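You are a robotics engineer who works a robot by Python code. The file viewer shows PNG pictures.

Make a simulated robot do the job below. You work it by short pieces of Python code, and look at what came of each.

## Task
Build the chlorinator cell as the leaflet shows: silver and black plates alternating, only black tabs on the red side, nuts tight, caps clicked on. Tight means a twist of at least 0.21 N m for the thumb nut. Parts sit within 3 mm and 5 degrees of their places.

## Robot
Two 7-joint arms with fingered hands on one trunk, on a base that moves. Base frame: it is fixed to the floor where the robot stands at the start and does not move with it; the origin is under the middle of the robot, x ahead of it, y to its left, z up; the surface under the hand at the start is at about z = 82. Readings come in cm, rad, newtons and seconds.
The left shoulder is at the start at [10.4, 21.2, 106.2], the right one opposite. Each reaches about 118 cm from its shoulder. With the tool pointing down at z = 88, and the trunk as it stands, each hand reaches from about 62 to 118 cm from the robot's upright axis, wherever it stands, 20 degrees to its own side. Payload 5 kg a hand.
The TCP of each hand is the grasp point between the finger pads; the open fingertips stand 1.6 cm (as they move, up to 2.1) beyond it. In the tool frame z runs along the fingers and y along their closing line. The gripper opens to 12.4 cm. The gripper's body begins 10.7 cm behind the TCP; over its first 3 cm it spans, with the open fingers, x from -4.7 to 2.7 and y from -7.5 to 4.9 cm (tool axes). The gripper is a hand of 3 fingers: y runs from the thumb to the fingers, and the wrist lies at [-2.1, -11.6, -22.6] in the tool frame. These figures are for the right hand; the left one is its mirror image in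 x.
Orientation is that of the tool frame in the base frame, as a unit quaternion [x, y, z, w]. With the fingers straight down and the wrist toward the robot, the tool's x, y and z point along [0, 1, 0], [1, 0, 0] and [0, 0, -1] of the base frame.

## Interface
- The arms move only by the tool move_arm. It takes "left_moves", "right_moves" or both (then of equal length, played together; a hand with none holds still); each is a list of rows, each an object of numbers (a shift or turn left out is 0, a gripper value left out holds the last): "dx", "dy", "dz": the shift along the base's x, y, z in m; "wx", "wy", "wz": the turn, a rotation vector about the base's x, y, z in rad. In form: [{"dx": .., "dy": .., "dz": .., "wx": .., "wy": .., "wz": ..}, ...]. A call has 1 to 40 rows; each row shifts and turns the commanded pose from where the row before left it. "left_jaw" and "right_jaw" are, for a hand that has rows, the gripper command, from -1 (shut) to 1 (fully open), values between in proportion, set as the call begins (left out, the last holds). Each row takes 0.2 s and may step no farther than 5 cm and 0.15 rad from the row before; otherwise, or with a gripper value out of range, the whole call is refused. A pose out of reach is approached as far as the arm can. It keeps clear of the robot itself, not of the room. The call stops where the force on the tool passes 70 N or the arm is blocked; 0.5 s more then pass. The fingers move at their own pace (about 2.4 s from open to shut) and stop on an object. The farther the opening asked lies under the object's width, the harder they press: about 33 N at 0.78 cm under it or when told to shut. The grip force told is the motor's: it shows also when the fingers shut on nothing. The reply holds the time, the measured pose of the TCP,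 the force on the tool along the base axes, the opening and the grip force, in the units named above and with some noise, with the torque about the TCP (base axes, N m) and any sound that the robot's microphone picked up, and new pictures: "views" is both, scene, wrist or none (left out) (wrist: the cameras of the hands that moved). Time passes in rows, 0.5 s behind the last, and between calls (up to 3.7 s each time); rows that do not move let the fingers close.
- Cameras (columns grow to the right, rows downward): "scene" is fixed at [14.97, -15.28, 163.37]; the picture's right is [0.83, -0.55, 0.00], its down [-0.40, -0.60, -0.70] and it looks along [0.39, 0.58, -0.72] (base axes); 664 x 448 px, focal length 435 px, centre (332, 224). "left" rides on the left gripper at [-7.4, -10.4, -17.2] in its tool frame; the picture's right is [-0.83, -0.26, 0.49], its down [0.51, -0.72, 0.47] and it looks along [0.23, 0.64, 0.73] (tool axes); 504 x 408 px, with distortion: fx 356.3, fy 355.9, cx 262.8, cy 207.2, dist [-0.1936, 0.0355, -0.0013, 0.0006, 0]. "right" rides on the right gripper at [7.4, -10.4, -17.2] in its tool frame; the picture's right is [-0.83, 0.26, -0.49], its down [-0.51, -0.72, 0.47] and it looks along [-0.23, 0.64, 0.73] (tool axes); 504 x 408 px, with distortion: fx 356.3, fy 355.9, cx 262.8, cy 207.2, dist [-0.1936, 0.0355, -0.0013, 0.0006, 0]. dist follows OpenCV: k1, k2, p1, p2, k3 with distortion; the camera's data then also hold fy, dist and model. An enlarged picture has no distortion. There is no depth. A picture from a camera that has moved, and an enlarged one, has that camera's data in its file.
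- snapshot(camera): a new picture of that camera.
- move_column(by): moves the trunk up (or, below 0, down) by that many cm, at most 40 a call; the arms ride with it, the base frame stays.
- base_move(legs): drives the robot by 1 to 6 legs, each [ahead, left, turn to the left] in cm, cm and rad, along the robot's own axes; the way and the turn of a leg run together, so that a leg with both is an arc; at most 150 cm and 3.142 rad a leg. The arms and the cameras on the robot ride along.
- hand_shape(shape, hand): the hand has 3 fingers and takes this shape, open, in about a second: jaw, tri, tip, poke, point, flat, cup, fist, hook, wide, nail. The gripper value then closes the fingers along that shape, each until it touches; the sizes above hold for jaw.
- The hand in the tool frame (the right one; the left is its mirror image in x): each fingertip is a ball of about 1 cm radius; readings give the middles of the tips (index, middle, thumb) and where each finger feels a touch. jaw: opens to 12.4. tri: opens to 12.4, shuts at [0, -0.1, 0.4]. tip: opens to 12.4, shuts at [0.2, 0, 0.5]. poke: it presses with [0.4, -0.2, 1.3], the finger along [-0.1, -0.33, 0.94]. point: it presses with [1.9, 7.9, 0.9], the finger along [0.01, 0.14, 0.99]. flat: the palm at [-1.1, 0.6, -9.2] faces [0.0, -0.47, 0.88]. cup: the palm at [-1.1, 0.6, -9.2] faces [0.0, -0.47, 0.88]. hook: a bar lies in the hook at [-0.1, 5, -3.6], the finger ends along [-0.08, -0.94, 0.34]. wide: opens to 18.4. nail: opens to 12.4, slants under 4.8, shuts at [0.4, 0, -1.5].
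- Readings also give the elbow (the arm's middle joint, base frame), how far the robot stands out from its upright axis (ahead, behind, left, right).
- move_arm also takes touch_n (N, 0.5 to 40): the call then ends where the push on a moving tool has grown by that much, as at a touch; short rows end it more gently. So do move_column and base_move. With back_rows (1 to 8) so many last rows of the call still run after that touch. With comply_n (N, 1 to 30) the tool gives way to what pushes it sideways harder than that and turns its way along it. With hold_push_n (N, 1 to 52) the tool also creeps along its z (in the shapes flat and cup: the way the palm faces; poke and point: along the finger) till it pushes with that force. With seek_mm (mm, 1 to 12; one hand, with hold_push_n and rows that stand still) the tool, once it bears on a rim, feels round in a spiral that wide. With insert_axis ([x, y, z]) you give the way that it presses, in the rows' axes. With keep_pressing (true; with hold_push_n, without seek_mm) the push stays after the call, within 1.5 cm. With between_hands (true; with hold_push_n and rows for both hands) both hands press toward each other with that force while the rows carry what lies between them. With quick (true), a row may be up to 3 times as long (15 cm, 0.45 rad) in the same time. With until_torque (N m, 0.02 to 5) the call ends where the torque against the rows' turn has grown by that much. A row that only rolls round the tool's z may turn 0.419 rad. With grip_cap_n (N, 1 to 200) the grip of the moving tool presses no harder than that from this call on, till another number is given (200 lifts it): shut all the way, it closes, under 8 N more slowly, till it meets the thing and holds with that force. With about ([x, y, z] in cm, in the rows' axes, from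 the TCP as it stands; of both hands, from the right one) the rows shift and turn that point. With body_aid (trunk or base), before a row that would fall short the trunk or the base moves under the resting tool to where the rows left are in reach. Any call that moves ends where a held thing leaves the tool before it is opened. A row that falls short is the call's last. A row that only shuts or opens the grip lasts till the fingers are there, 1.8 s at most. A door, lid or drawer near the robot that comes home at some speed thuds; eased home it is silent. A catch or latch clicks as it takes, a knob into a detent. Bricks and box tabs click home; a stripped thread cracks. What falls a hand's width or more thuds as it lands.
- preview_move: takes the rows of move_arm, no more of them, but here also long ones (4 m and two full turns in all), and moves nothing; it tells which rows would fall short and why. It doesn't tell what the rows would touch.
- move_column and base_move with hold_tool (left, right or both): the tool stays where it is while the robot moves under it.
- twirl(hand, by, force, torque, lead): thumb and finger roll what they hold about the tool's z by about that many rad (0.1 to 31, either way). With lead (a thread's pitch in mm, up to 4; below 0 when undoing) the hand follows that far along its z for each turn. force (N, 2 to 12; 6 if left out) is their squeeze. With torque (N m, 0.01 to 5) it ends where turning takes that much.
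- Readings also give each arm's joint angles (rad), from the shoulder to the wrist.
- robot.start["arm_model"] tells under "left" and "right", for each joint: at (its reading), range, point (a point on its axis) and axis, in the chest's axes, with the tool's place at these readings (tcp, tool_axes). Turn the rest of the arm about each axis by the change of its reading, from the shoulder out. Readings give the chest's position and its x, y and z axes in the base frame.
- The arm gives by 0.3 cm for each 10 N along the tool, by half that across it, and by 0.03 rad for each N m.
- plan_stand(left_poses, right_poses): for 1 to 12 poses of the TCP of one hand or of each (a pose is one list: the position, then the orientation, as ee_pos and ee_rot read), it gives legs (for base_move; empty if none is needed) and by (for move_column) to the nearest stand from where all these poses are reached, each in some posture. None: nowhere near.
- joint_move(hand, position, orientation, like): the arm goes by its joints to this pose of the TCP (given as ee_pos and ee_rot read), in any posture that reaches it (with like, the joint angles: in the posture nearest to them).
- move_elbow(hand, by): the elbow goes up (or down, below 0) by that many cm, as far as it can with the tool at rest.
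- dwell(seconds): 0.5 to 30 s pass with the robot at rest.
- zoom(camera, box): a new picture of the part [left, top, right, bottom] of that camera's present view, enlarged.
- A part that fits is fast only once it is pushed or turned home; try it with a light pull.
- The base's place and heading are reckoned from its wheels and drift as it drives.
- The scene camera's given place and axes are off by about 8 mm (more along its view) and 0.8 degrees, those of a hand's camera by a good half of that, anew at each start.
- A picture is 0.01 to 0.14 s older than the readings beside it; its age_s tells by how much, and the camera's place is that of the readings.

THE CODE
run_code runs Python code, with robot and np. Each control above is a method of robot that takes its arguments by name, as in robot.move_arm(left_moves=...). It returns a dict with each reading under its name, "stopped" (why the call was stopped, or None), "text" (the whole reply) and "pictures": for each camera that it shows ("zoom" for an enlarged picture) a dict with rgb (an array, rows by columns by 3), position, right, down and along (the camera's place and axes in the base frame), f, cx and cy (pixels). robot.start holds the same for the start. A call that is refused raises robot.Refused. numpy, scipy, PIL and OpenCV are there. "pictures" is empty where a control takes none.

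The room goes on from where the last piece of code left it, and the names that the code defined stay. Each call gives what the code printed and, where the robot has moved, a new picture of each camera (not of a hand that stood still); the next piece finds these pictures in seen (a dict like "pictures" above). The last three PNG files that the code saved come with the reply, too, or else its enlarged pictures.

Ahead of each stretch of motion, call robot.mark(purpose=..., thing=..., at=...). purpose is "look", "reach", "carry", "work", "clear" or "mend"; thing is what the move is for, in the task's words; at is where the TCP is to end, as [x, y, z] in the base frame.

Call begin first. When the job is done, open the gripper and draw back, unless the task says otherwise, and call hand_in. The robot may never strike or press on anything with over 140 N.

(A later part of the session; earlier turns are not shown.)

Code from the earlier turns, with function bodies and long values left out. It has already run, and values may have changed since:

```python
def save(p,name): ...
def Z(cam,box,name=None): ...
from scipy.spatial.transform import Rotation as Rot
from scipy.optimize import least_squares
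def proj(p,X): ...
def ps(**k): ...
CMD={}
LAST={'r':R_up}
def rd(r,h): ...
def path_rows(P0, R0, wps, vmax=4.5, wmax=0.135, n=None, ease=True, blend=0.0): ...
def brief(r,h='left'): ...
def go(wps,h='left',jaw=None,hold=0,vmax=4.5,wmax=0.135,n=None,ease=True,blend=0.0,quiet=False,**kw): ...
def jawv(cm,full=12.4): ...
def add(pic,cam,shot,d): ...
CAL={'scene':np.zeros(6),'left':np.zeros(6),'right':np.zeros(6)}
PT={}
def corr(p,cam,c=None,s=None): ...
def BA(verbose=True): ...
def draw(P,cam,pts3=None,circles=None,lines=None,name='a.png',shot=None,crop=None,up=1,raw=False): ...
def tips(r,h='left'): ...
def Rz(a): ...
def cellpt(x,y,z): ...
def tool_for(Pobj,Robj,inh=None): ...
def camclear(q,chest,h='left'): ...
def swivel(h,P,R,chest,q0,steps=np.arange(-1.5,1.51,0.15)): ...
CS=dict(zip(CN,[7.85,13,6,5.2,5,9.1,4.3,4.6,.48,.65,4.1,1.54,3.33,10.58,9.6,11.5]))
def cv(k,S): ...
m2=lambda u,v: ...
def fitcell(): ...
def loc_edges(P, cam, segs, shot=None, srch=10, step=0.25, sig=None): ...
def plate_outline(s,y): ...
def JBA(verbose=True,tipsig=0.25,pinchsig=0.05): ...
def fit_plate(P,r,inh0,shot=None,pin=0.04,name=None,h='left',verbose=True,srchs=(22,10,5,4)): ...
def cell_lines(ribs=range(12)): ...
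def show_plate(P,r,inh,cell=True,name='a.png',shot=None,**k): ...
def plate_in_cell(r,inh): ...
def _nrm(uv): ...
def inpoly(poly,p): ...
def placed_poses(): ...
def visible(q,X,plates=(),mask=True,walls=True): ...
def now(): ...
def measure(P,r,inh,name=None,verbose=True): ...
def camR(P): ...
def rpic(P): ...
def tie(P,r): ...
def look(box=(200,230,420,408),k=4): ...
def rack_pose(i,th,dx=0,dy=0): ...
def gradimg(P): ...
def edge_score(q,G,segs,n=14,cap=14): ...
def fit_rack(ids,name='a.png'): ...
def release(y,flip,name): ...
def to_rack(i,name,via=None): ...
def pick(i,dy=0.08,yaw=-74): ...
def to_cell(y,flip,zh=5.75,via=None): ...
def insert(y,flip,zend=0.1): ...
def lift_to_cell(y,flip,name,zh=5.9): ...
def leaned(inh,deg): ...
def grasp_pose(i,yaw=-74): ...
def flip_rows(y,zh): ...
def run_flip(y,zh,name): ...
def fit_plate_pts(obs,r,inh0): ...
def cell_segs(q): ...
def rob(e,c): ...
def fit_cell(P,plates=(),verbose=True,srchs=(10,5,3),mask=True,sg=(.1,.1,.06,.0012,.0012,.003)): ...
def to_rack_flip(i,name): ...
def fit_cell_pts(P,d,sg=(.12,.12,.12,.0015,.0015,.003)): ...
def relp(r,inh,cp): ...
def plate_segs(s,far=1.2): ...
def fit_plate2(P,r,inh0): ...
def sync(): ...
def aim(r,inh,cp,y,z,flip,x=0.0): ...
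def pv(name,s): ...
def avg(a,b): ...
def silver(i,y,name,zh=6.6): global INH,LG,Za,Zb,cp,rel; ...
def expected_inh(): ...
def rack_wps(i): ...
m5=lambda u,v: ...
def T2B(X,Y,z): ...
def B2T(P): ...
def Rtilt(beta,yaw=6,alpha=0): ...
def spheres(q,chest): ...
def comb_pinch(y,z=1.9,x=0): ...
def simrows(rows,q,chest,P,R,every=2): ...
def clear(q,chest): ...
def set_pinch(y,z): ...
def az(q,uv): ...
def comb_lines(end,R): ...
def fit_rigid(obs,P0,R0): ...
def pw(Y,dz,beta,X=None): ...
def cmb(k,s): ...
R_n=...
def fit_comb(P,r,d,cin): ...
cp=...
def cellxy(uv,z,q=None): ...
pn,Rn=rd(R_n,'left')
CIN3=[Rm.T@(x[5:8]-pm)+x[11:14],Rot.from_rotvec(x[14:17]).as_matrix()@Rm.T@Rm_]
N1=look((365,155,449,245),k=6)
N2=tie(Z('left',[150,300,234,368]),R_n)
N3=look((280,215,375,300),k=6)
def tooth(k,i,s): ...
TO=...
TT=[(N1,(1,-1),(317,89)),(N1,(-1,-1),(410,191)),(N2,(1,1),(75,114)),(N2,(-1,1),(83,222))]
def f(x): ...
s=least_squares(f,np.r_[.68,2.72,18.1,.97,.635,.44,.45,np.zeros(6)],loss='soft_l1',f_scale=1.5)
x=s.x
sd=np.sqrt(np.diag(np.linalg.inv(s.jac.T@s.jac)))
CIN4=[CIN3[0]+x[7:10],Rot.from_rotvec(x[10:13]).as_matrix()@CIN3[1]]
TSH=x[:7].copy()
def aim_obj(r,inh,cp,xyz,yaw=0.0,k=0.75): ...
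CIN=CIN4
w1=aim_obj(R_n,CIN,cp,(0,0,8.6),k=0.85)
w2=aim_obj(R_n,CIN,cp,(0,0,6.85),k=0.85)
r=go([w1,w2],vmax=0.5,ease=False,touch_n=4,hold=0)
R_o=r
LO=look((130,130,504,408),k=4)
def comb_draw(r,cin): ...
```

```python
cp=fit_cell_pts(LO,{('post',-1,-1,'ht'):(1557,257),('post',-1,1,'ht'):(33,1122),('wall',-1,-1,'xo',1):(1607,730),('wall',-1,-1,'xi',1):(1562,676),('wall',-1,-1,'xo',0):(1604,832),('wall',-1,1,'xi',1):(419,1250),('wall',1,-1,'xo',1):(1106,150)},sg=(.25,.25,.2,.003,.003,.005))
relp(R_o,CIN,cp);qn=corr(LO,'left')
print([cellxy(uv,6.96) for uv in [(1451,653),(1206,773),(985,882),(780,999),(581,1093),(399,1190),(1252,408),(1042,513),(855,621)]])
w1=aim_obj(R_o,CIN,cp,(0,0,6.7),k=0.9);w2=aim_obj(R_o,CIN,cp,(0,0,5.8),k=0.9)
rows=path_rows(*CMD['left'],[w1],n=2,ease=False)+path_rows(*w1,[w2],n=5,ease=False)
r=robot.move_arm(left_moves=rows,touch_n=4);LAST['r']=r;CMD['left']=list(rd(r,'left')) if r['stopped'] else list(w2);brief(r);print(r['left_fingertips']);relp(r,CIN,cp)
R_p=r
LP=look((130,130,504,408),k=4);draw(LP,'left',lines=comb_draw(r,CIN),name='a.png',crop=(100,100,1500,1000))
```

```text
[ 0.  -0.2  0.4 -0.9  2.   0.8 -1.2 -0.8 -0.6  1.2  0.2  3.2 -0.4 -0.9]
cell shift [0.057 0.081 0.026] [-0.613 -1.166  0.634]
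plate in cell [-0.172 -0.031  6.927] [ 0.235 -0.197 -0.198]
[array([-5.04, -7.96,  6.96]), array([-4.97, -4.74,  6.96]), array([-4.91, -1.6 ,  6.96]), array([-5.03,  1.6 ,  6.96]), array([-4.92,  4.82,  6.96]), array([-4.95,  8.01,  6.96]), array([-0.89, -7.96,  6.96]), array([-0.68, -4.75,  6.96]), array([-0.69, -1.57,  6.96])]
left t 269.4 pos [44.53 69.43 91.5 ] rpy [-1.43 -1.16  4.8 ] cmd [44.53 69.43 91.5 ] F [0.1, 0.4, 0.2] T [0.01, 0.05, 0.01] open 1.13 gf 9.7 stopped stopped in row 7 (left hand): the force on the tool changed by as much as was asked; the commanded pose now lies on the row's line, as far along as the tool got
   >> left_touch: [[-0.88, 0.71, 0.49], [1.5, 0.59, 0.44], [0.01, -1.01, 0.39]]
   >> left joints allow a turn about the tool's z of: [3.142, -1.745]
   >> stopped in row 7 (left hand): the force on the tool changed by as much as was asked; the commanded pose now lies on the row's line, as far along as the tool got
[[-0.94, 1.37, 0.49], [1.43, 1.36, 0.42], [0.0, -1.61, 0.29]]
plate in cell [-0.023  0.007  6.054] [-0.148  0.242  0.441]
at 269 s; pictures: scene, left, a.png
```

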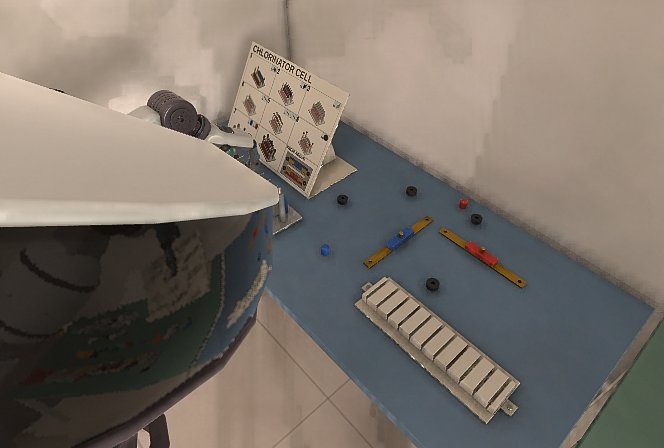

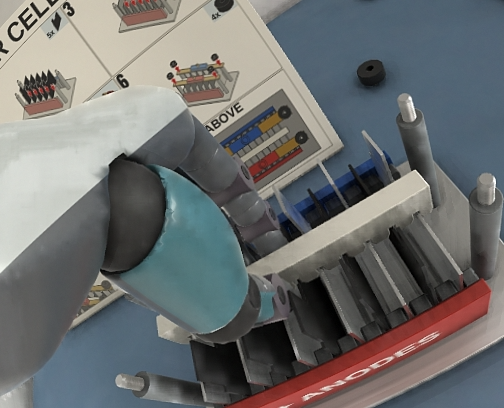

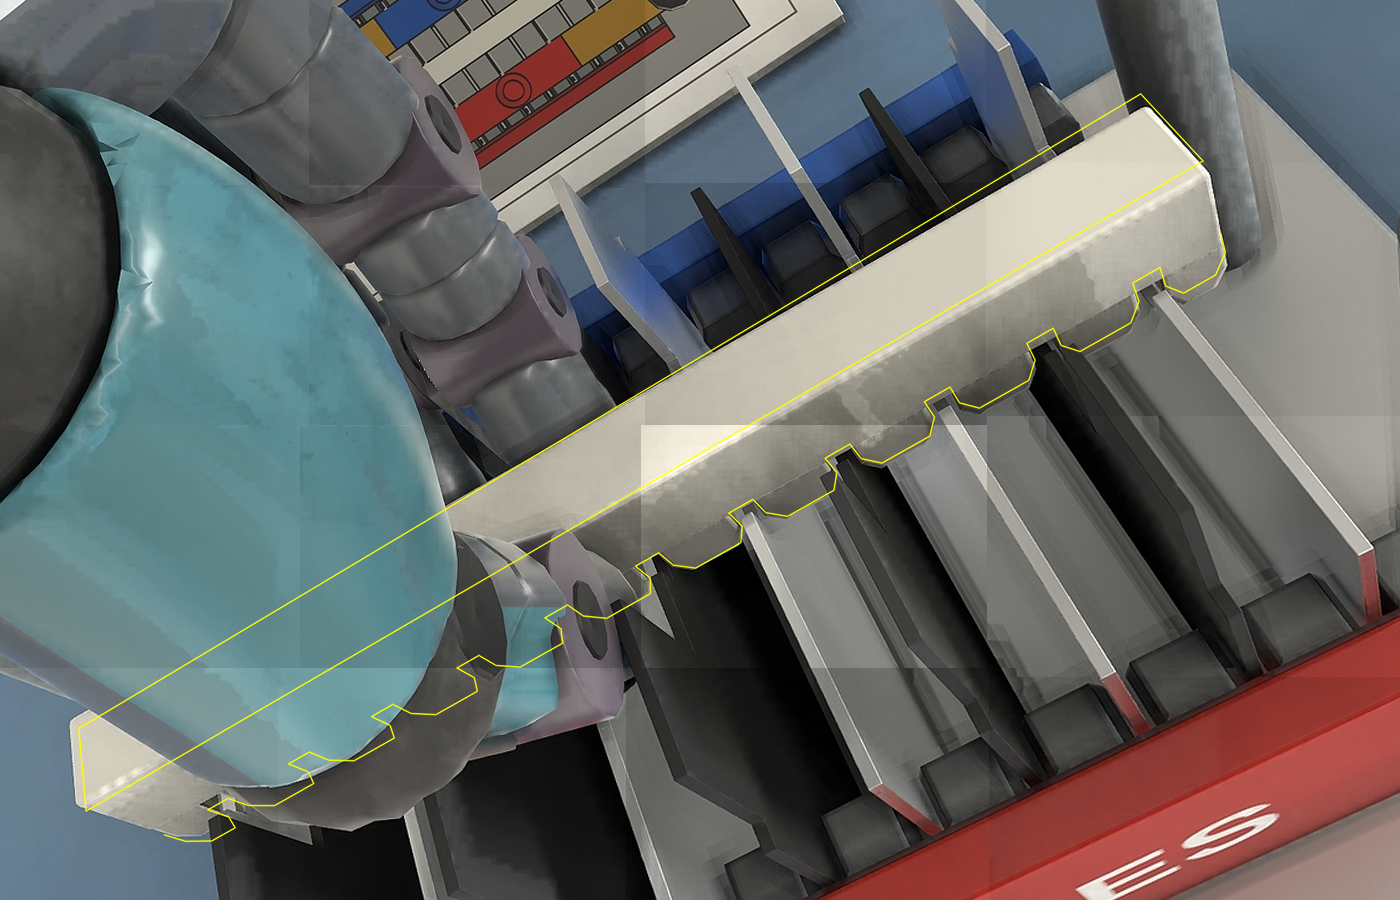

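```python
import inspect
print(CS)
s=robot.snapshot(camera='left');save(s['pictures']['left'],'a.png')
```

```text
{'bx': np.float64(7.89652887668388), 'by': np.float64(12.904199188706002), 'xo': np.float64(6.100364218382664), 'xi': np.float64(5.274963500133983), 'hw': np.float64(5.007927842654561), 'L': np.float64(9.154085430158222), 'xr': np.float64(4.210578385530016), 'hr': np.float64(4.600234882428436), 'wt': np.float64(0.47295120134113683), 'wb': np.float64(0.641171023831332), 'hc': np.float64(4.166347673425696), 'p': np.float64(1.5975635061456992), 'px': np.float64(3.3974072682914764), 'py': np.float64(10.583999129421805), 'hs': np.float64(9.552332596262326), 'ht': np.float64(11.195194007387908)}
at 269 s; pictures: a.png
```

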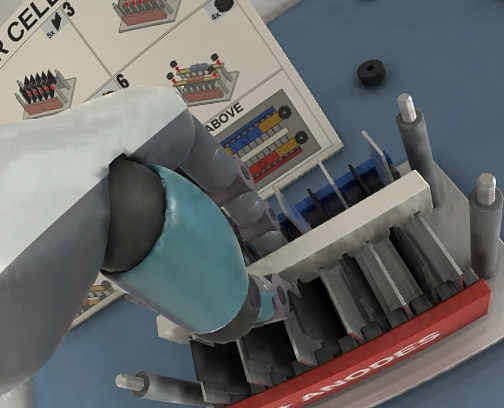

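```python
robot.mark(purpose="clear",thing="white comb",at=[44.53,69.43,96.5])
P,R=CMD['left']
r=go([(P,R)],jaw=jawv(1.9),n=1,hold=1)
print(r['left_fingertips'])
r=go([(P+[0,0,5.0],R)],vmax=2.0)
Pc=look((150,150,504,408),3);save(Pc,'a.png')
```

```text
left t 270.8 pos [44.53 69.42 91.52] rpy [-1.43 -1.16  4.8 ] cmd [44.53 69.43 91.5 ] F [-0.3, -1.0, 0.2] T [0.02, 0.02, -0.01] open 1.92 gf 0.0 stopped None
   >> left_touch: [-, -, [0.17, -2.17, 1.22]]
   >> left joints allow a turn about the tool's z of: [3.142, -1.745]
[[-0.93, 1.86, 0.55], [1.52, 1.81, 0.43], [0.01, -2.1, 0.27]]
left t 272.2 pos [44.66 69.53 96.62] rpy [-1.43 -1.16  4.72] cmd [44.53 69.43 96.5 ] F [-0.6, -0.7, -0.4] T [0.0, -0.02, 0.0] open 1.95 gf 0.1 stopped None
   >> left joints allow a turn about the tool's z of: [3.142, -2.618]
at 272 s; pictures: scene, left, a.png
```

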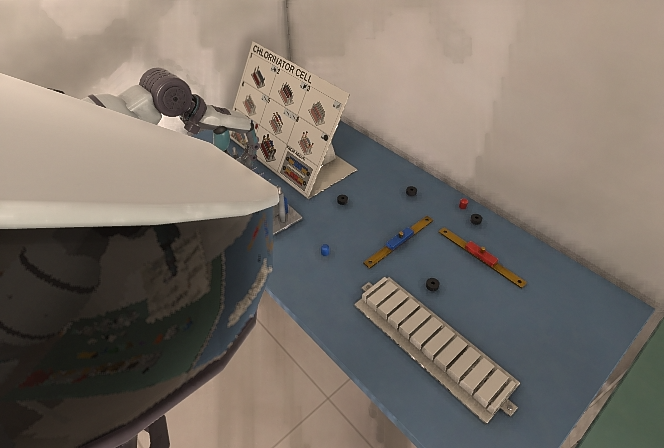

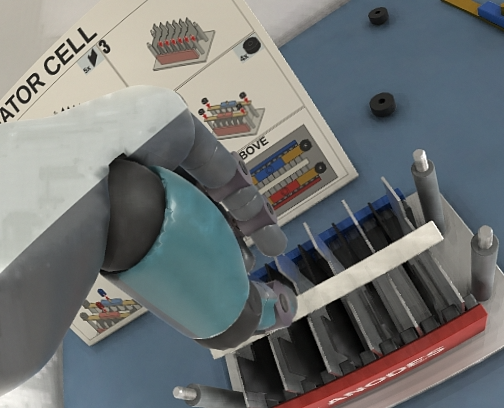

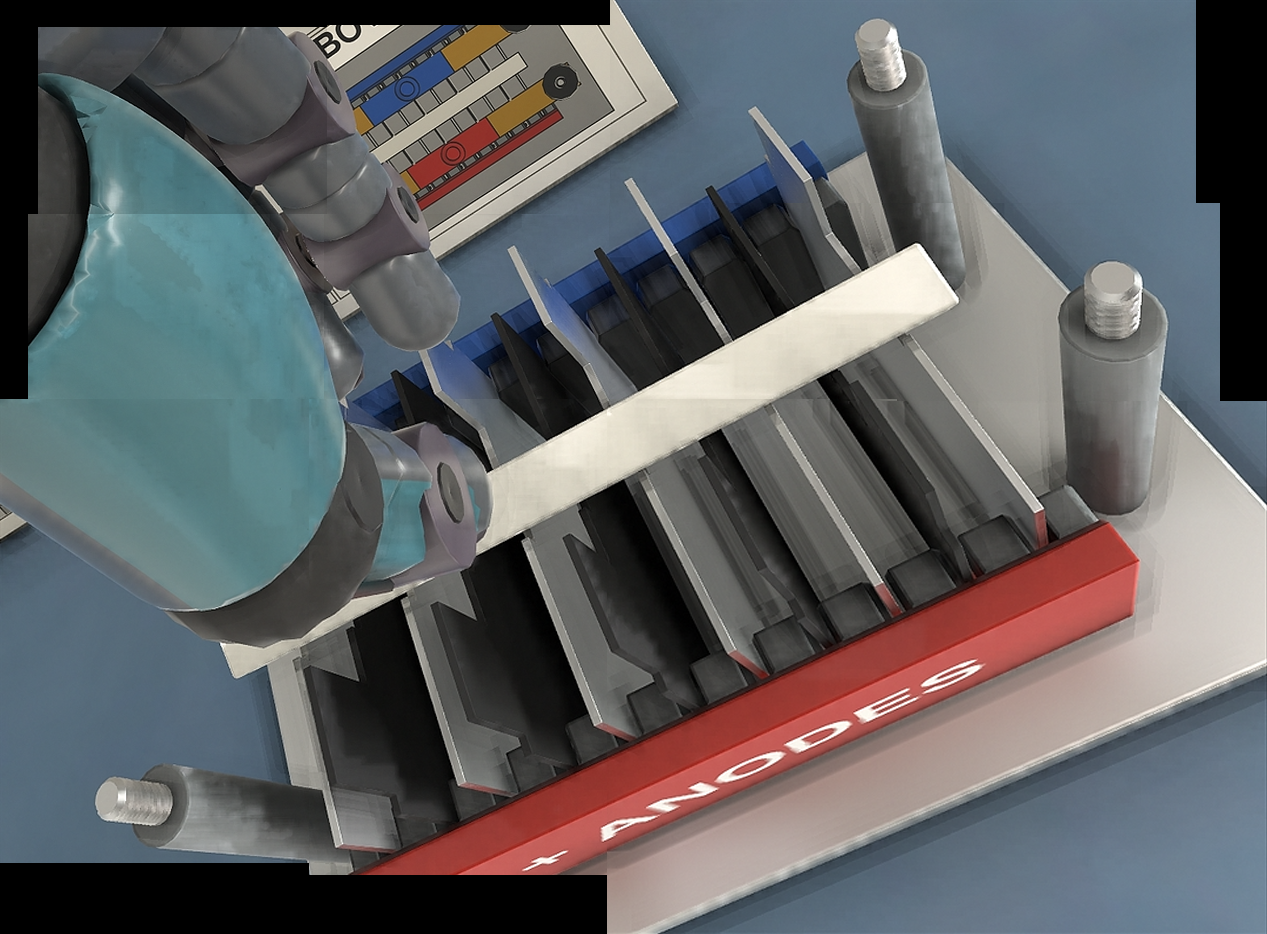

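```python
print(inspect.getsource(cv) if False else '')
d={('post',1,-1,'ht'):(877,37),('post',-1,-1,'ht'):(1114,280),('post',-1,1,'ht'):(112,801),('wall',-1,-1,'xo',1):(1138,560),('wall',-1,-1,'xi',1):(1107,521),('wall',1,-1,'xo',1):(804,142)}
try:
    cp2=fit_cell_pts(Pc,d)
except Exception as e: print(e)
print(TSH)
qn=corr(Pc,'left')
W=lambda X:np.array(X)@cp2[1].T+cp2[0]
w,H,L=TSH[:3]
obs=[(qn,[((w,-L/2,0),(918,243)),((-w,-L/2,0),(959,295)),((-w,L/2,0),(234,676))])]
for z in (8.0,8.27,8.5,8.7):
    cp=cp2
    print(z,[cellxy(uv,z,qn) for uv in [(918,243),(959,295),(234,676)]])
print(L,w)
draw(Pc,'left',lines=[(W([(-w,-L/2,8.27),(w,-L/2,8.27),(w,L/2,8.27),(-w,L/2,8.27),(-w,-L/2,8.27)]),(255,0,0))],name='a.png');
```

```text
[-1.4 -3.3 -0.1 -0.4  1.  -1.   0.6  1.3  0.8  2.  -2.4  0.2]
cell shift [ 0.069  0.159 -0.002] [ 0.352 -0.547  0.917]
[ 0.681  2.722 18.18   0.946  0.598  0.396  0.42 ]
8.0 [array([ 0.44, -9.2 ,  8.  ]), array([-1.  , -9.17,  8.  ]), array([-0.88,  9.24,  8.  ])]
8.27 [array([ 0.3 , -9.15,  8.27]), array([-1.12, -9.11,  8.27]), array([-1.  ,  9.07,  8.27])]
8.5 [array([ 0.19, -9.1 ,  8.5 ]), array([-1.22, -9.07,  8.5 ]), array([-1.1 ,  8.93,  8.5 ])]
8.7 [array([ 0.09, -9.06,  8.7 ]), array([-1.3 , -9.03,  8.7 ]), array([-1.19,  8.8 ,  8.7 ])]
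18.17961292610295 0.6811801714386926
at 272 s; pictures: a.png
```

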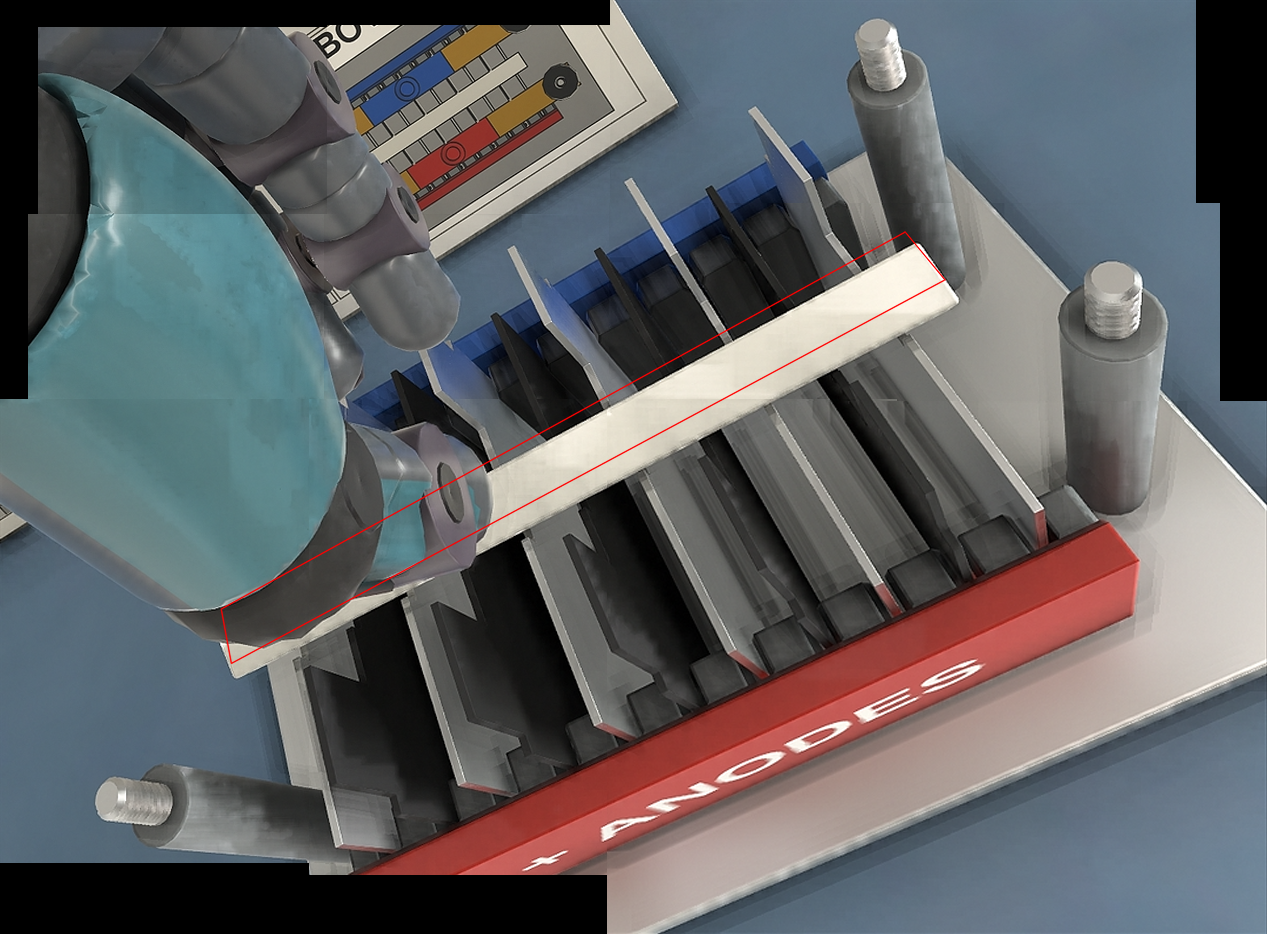

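```python
Z('left',[390,190,470,290],'a.png');Z('left',[290,230,400,320],'b.png');Z('left',[195,320,285,400],'c.png')
print(PT)
```

```text
{'bh_near': array([59.742, 34.392, 82.375]), 'bh_far': array([80.738, 37.38 , 82.38 ]), 'rh_l': array([81.701, 31.586, 82.374]), 'rh_r': array([84.758, 10.599, 82.378]), 'rstud': array([83.202, 21.1  , 84.996]), 'bstud': array([70.258, 35.906, 84.926]), 'nutA': array([66.467, 55.688, 83.662]), 'nutB': array([84.339, 47.793, 83.658]), 'nutC': array([91.033, 29.999, 83.664]), 'nutD': array([67.16 , 20.848, 83.666]), 'bcap': array([52.645, 43.266, 84.291]), 'rcap': array([92.499, 36.041, 84.302]), 'post_nr': array([42.37 , 57.273, 94.161]), 'post_fr': array([49.037, 57.973, 94.154]), 'base_nr': array([38.2  , 54.584, 82.616]), 'base_fr': array([53.895, 56.249, 82.625]), 'rk_screw': array([54.939, 28.827, 82.496]), 'rk_fl': array([60.613, 28.387, 82.532]), 'p0f': array([60.303, 26.428, 89.477]), 'p1f': array([60.743, 23.391, 89.489]), 'p3f': array([61.602, 17.259, 89.561]), 'p4f': array([62.06 , 14.198, 89.534]), 'rk_nl': array([49.528, 26.808, 82.529]), 'rk_nr': array([54.43 , -6.985, 82.513]), 'p0a': array([50.836, 25.012, 92.067]), 'p0b': array([53.182, 25.33 , 92.035]), 'p1a': array([51.282, 21.956, 92.086]), 'p1b': array([53.612, 22.26 , 92.065]), 'p2a': array([51.676, 18.929, 92.222]), 'p2b': array([54.011, 19.219, 92.097]), 'p2f': array([61.137, 20.342, 89.573]), 'p3a': array([52.147, 15.851, 92.129]), 'p3b': array([54.49 , 16.131, 92.086]), 'p4a': array([52.61 , 12.774, 92.118]), 'p4b': array([54.949, 13.051, 92.036]), 'p5a': array([53.03 ,  9.74 , 92.147]), 'p5b': array([55.373,  9.994, 92.059]), 'p5f': array([62.497, 11.129, 89.574]), 'p6b': array([55.801,  6.935, 92.099]), 'p6f': array([62.96 ,  8.065, 89.504]), 'p7a': array([53.818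,  4.37 , 92.085]), 'p7b': array([56.138,  4.673, 92.095]), 'p7f': array([63.307,  5.59 , 89.558]), 'p8a': array([54.396,  0.431, 92.035]), 'p8b': array([56.683,  0.766, 92.099]), 'p8f': array([63.831,  1.888, 89.569]), 'p9f': array([64.25, -1.18, 89.57]), 'p10b': array([57.468, -4.564, 92.07 ]), 'p10f': array([64.6  , -3.663, 89.623]), 'p0bot': array([50.452, 25.353, 82.591]), 'p1bot': array([50.935, 22.314, 82.516]), 'p2bot': array([51.354, 19.202, 82.476]), 'p5bot': array([52.766,  9.985, 82.4  ]), 'p6bot': array([53.147,  6.883, 82.519]), 'p9bot': array([54.521, -2.352, 82.53 ]), 'p10bot': array([54.94 , -5.417, 82.524]), 'p6a': array([53.634,  6.331, 91.693]), 'tipI': array([52.882, 17.548, 96.008])}
at 272 s; pictures: a.png, b.png, c.png
```

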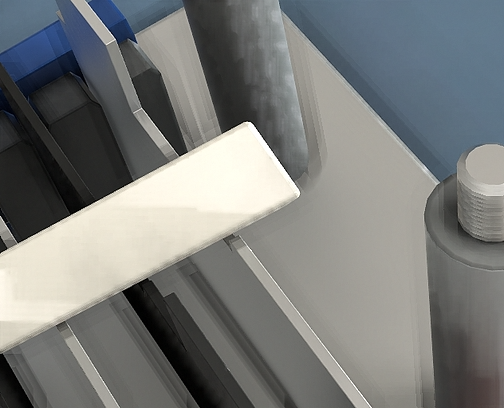

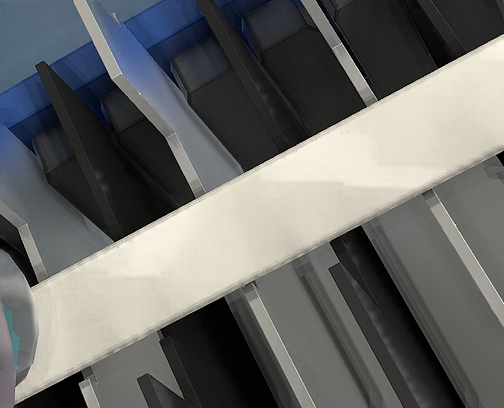

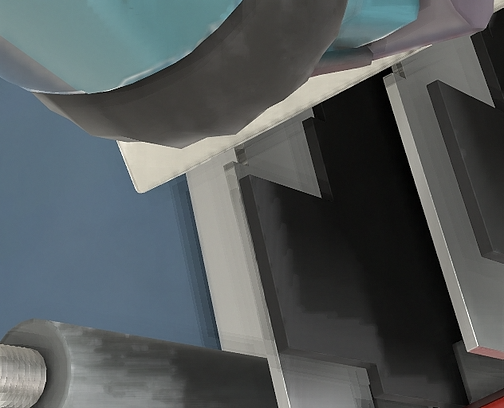

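```python
Pn=look((280,215,450,345),8)
print(Pn['rgb'].shape)
qn=corr(Pn,'left')
W=lambda X:np.array(X)@cp[1].T+cp[0]
ls=[]
for y in (-8,-4.8,-1.6,1.6):
    ls.append((W([(-5.1,y,6.95),(-0.82,y,6.95),(-0.82,y,6.5),(0.82,y,6.5),(0.82,y,6.95),(2.24,y,6.95),(2.24,y,9.5),(4.6,y,9.5)]),(255,0,0)))
save(Pn,'a.png')
draw(Pn,'left',lines=ls,name='b.png');
```

```text
(1169, 1518, 3)
at 272 s; pictures: a.png, b.png
```

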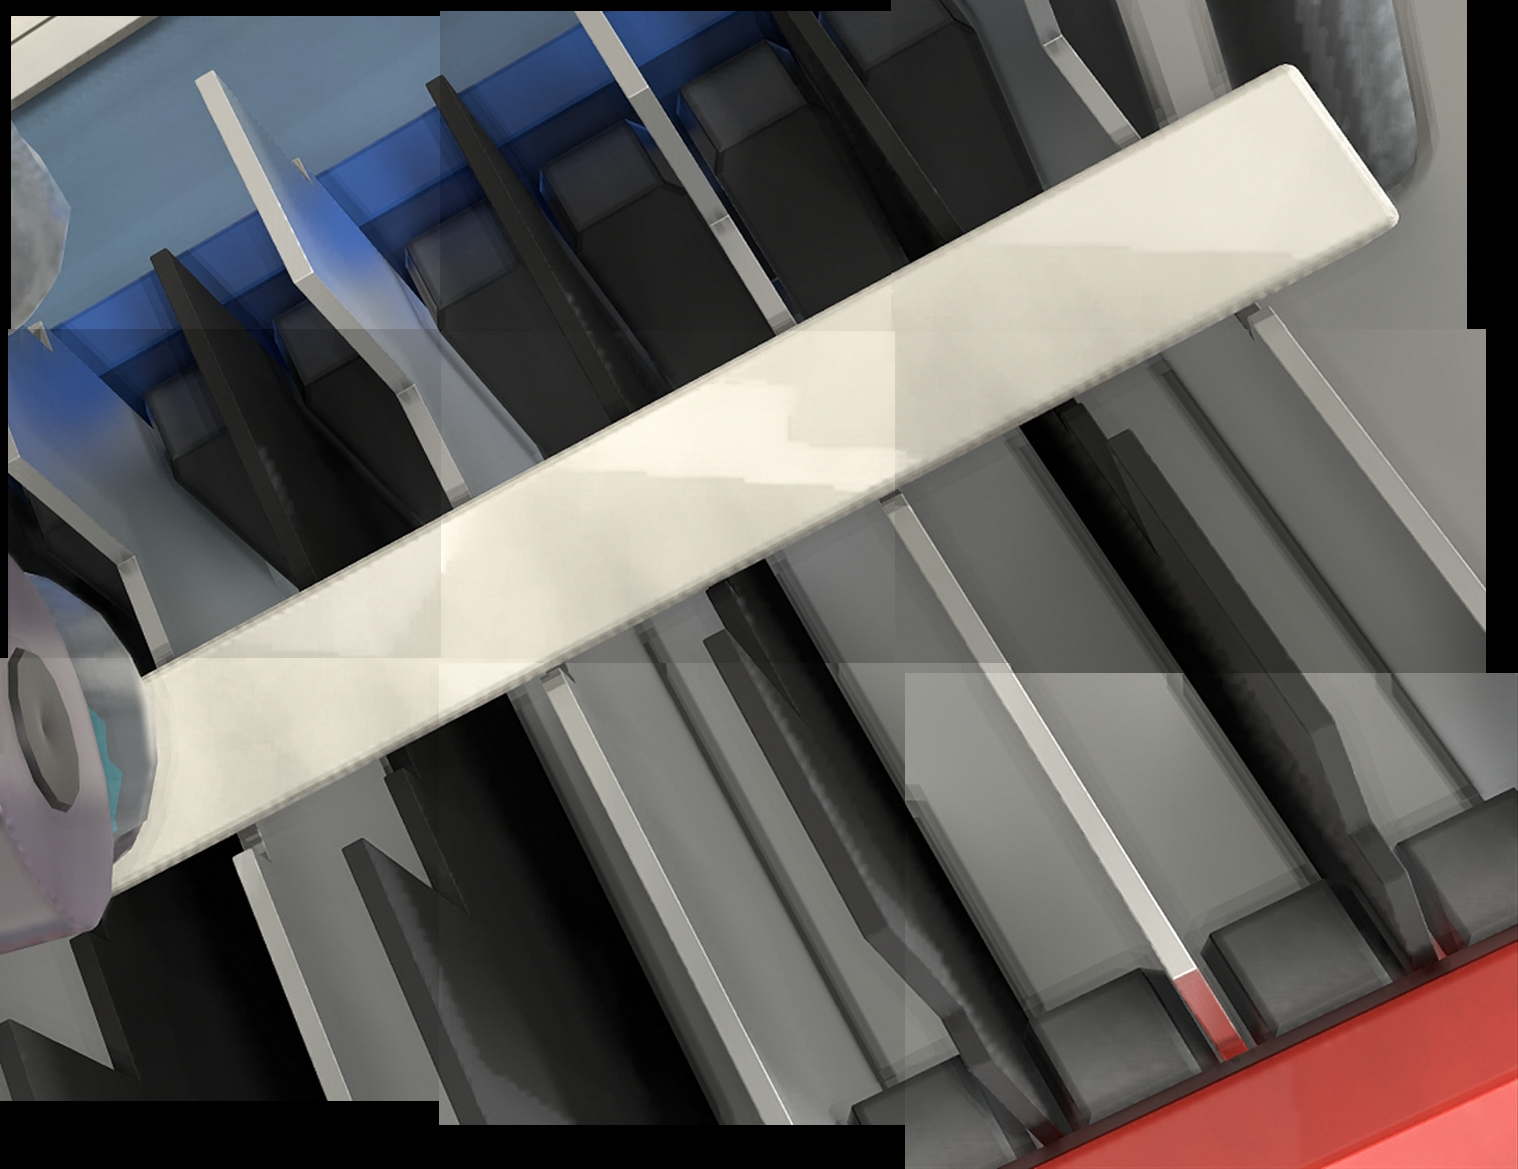

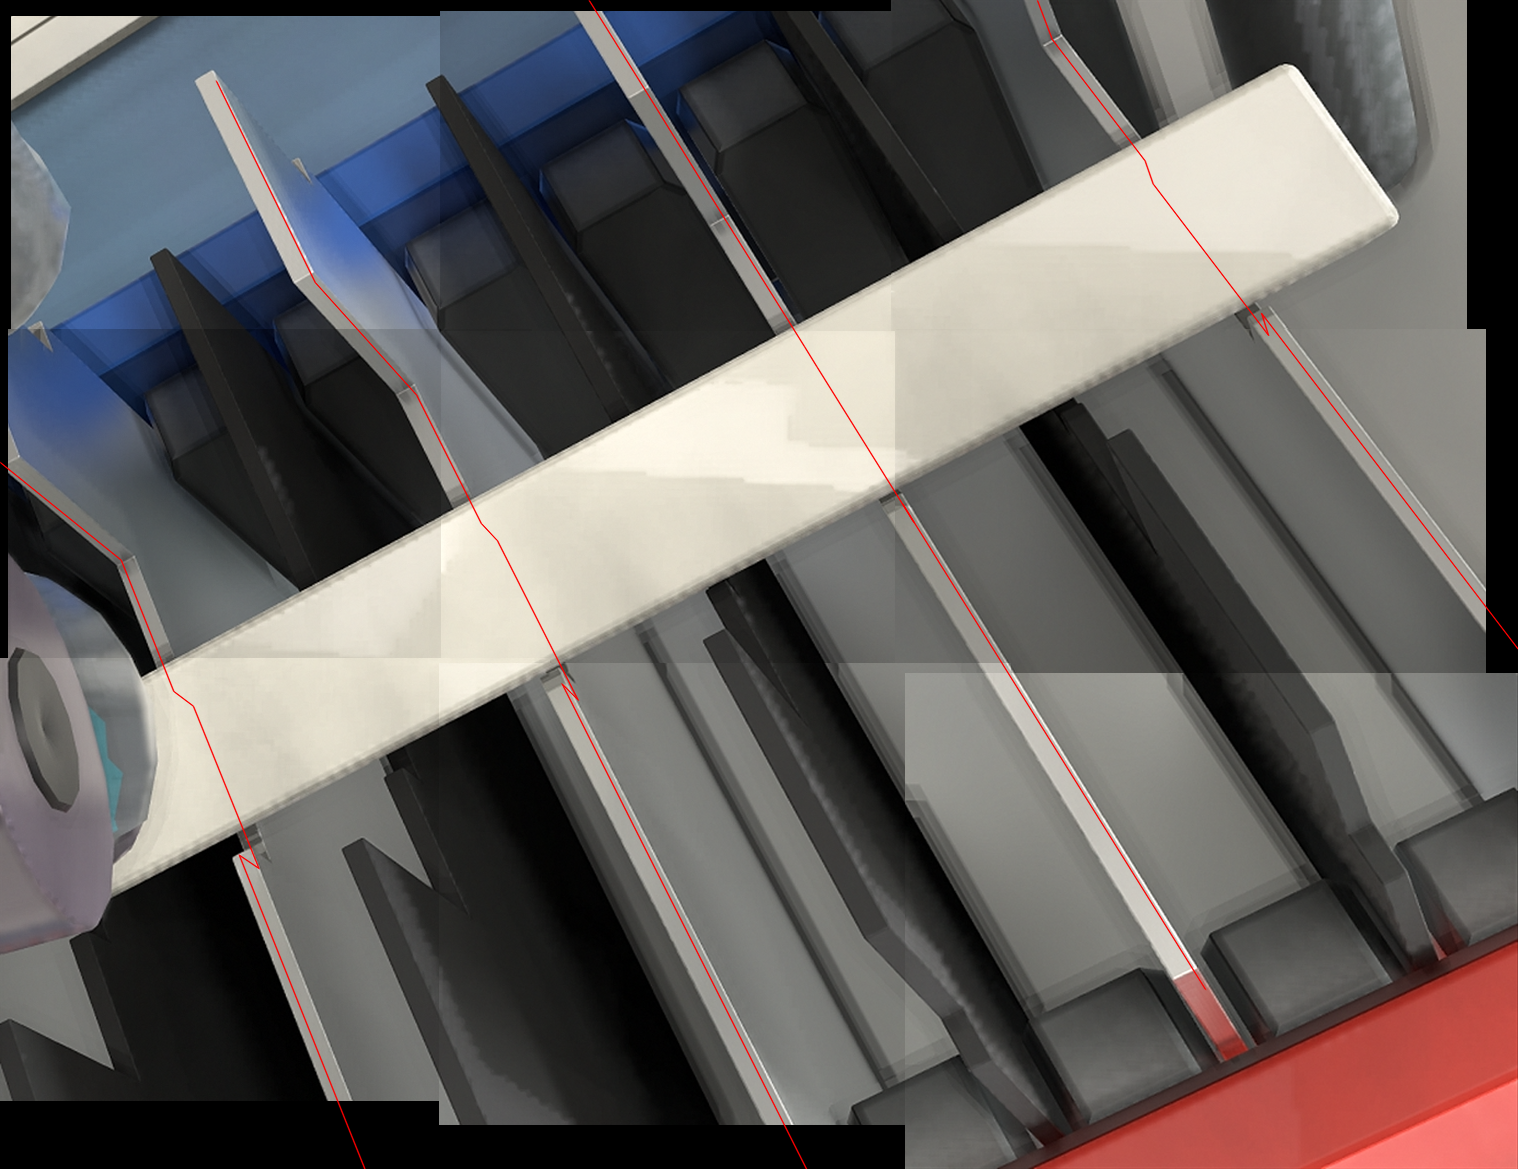

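```python
r=LAST['r']
T=tips(r);print(r['left_fingertips']);print([(cp[1].T@(t-cp[0])).round(2) for t in T])
pt,Rt=rd(r,'left');print('tcp in cell',cp[1].T@(pt-cp[0]));print(CAL['left'])
Pf=look((225,200,320,350),6)
draw(Pf,'left',circles=[(t,1.0) for t in T],name='a.png');
```

```text
[[-0.88, 1.91, 0.5], [1.54, 1.91, 0.43], [-0.02, -1.99, 0.14]]
[array([ 1.98,  0.23, 13.31]), array([ 2.03,  2.65, 13.32]), array([-1.91,  1.19, 13.57])]
tcp in cell [ 0.08   1.166 13.752]
[-0.379  0.427  0.585 -0.004  0.002  0.008]
at 272 s; pictures: a.png
```

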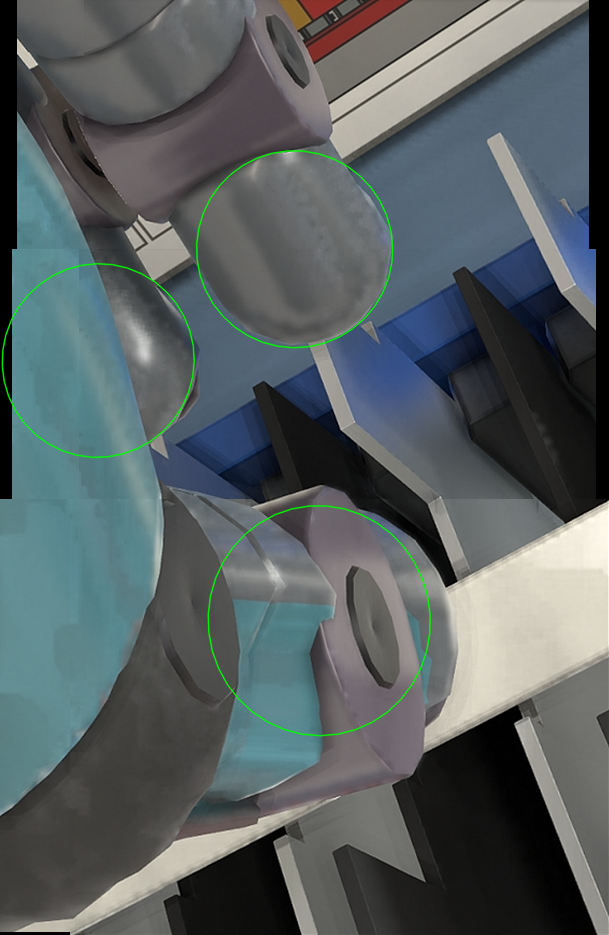

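```python
Wc=lambda x,y,z: cp[0]+cp[1]@np.array([x,y,z],float)
incell=lambda p: (cp[1].T@(np.array(p)-cp[0])).round(2)
P,R=CMD['left'];off=np.array([0.08,0.06,0.06])
robot.mark(purpose="mend",thing="white comb",at=list(Wc(-0.8,1.4,8.72)))
r=go([(Wc(-0.28,1.4,11.5)-off,R),(Wc(-0.28,1.4,8.72)-off,R)],jaw=jawv(2.3),vmax=1.5,blend=0.5,touch_n=4)
print(incell(r['left_ee_pos']),[incell(t) for t in tips(r)])
Pn=look((190,160,504,408),3);save(Pn,'a.png')
```

```text
left t 274.6 pos [44.19 69.73 91.68] rpy [-1.43 -1.16  4.88] cmd [44.2   69.666 91.527] F [-0.6, 0.4, -0.3] T [-0.04, -0.01, -0.03] open 2.33 gf 0.1 stopped None
   >> left joints allow a turn about the tool's z of: [3.142, -1.745]
[-0.37  1.41  8.81] [array([1.65, 0.47, 8.43]), array([1.82, 2.82, 8.47]), array([-2.51,  1.45,  8.41])]
at 275 s; pictures: scene, left, a.png
```

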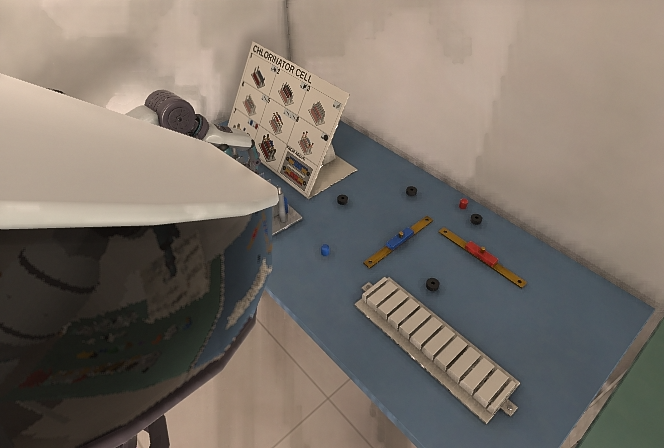

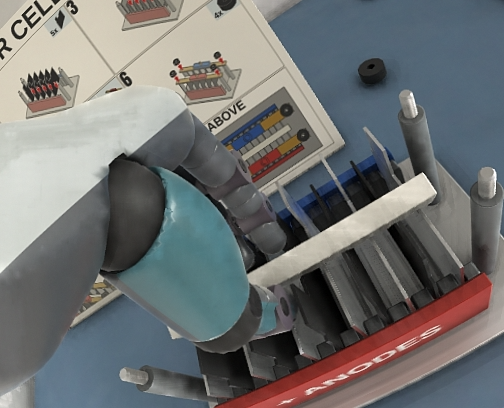

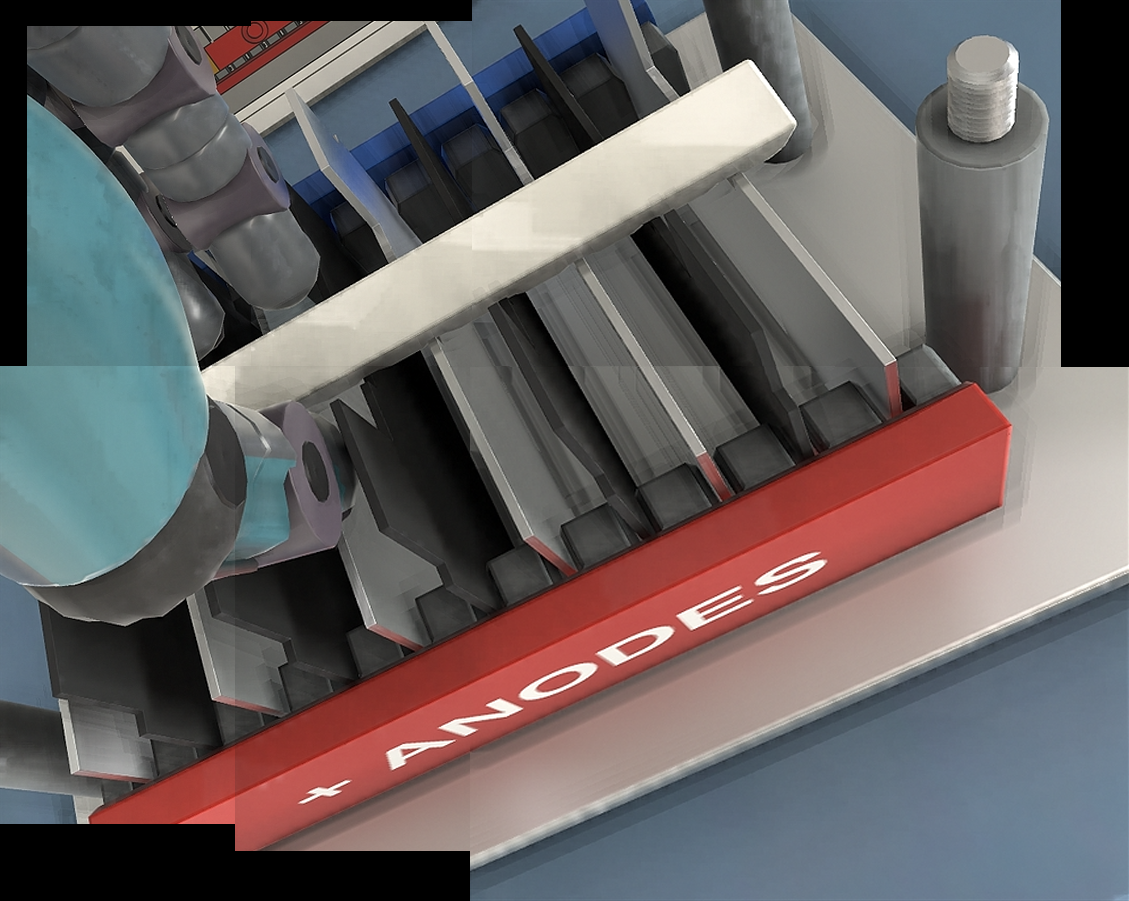

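```python
P,R=CMD['left'];ex=cp[1][:,0]
r=go([(P-0.1*ex+[0,0,-0.2],R),(P-0.48*ex+[0,0,-0.22],R)],vmax=0.2,touch_n=4)
print(incell(r['left_ee_pos']),[incell(t) for t in tips(r)])
Pn2=look((190,160,504,408),3);save(Pn2,'a.png')
Z('left',[360,160,460,260],'b.png');
```

```text
left t 275.9 pos [44.21 69.69 91.7 ] rpy [-1.27 -1.16  4.88] cmd [44.21 69.69 91.7 ] F [-0.3, 0.4, 3.2] T [0.01, 0.09, 0.01] open 2.18 gf 0.0 stopped stopped in row 4 (left hand): the force on the tool changed by as much as was asked; the commanded pose now lies on the row's line, as far along as the tool got
   >> left_touch: [-, -, [0.01, -2.55, 1.59]]
   >> left joints allow a turn about the tool's z of: [3.142, -1.745]
   >> stopped in row 4 (left hand): the force on the tool changed by as much as was asked; the commanded pose now lies on the row's line, as far along as the tool got
[-0.35  1.37  8.83] [array([1.67, 0.43, 8.44]), array([1.83, 2.78, 8.49]), array([-2.52,  1.45,  8.42])]
at 276 s; pictures: scene, a.png, b.png
```

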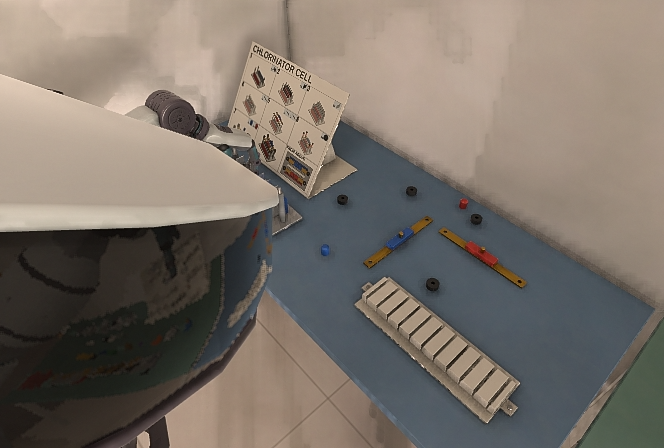

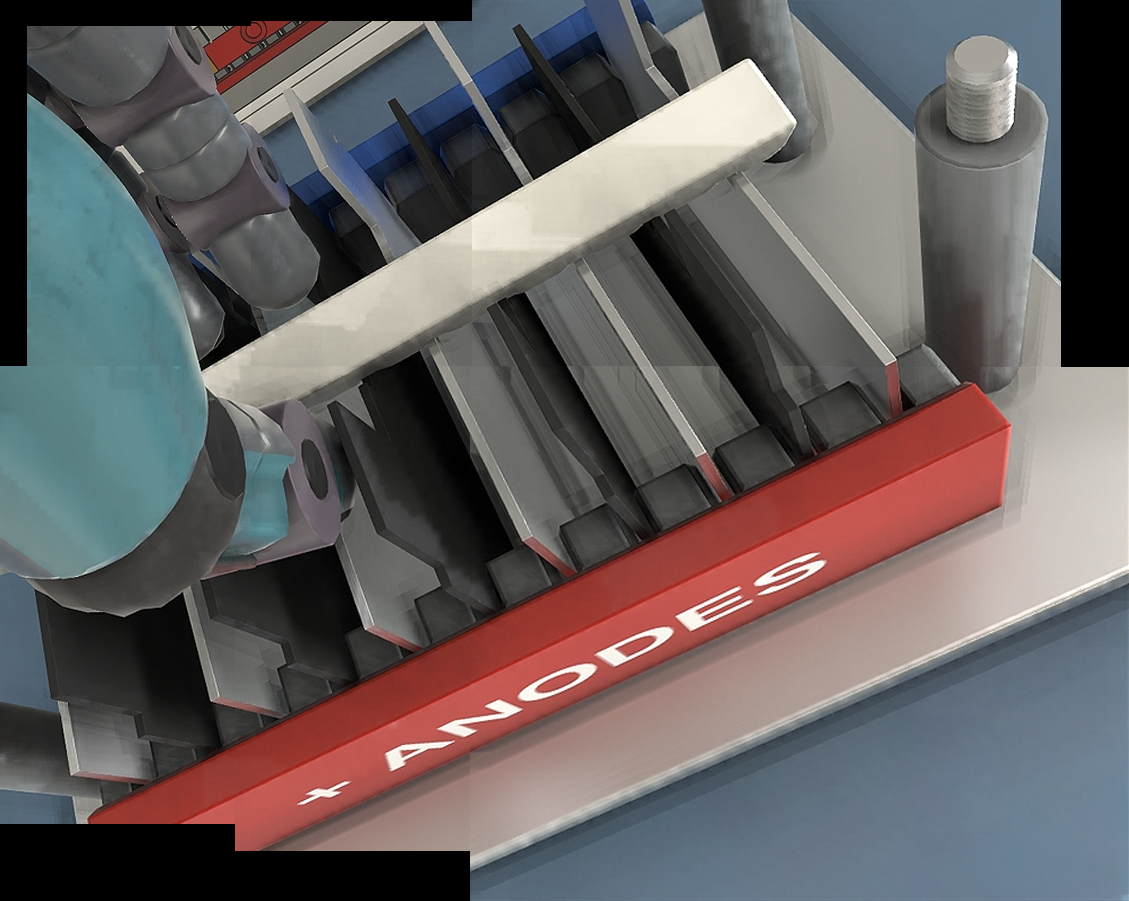

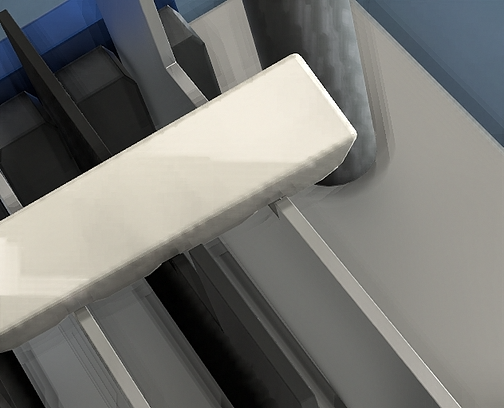

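```python
P,R=CMD['left'];ex=cp[1][:,0];ey=cp[1][:,1]
R2=Rot.from_rotvec(ey*np.radians(5)).as_matrix()@R
r=go([(P+[0,0,0.15],R),(P+0.03*ex+[0,0,0.05],R2),(P-0.42*ex+[0,0,0.05],R2)],vmax=0.25,wmax=0.035,touch_n=6)
print(incell(r['left_ee_pos']),[incell(t) for t in tips(r)])
Pn2=look((190,160,504,408),3);save(Pn2,'a.png')
Z('left',[360,150,460,250],'b.png');
```

```text
left t 277.6 pos [43.87 69.47 91.69] rpy [-1.24  3.38  4.67] cmd [43.792 69.646 91.75 ] F [0.7, -0.6, 5.1] T [-0.08, -0.13, -0.01] open 2.37 gf 0.0 stopped None
   >> left_touch: [[-1.28, 2.16, 1.56], -, -]
   >> left joints allow a turn about the tool's z of: [3.142, -2.793]
[-0.71  1.19  8.82] [array([1.28, 0.33, 8.15]), array([1.44, 2.59, 8.31]), array([-3.05,  1.19,  8.5 ])]
at 278 s; pictures: scene, left, a.png, b.png
```

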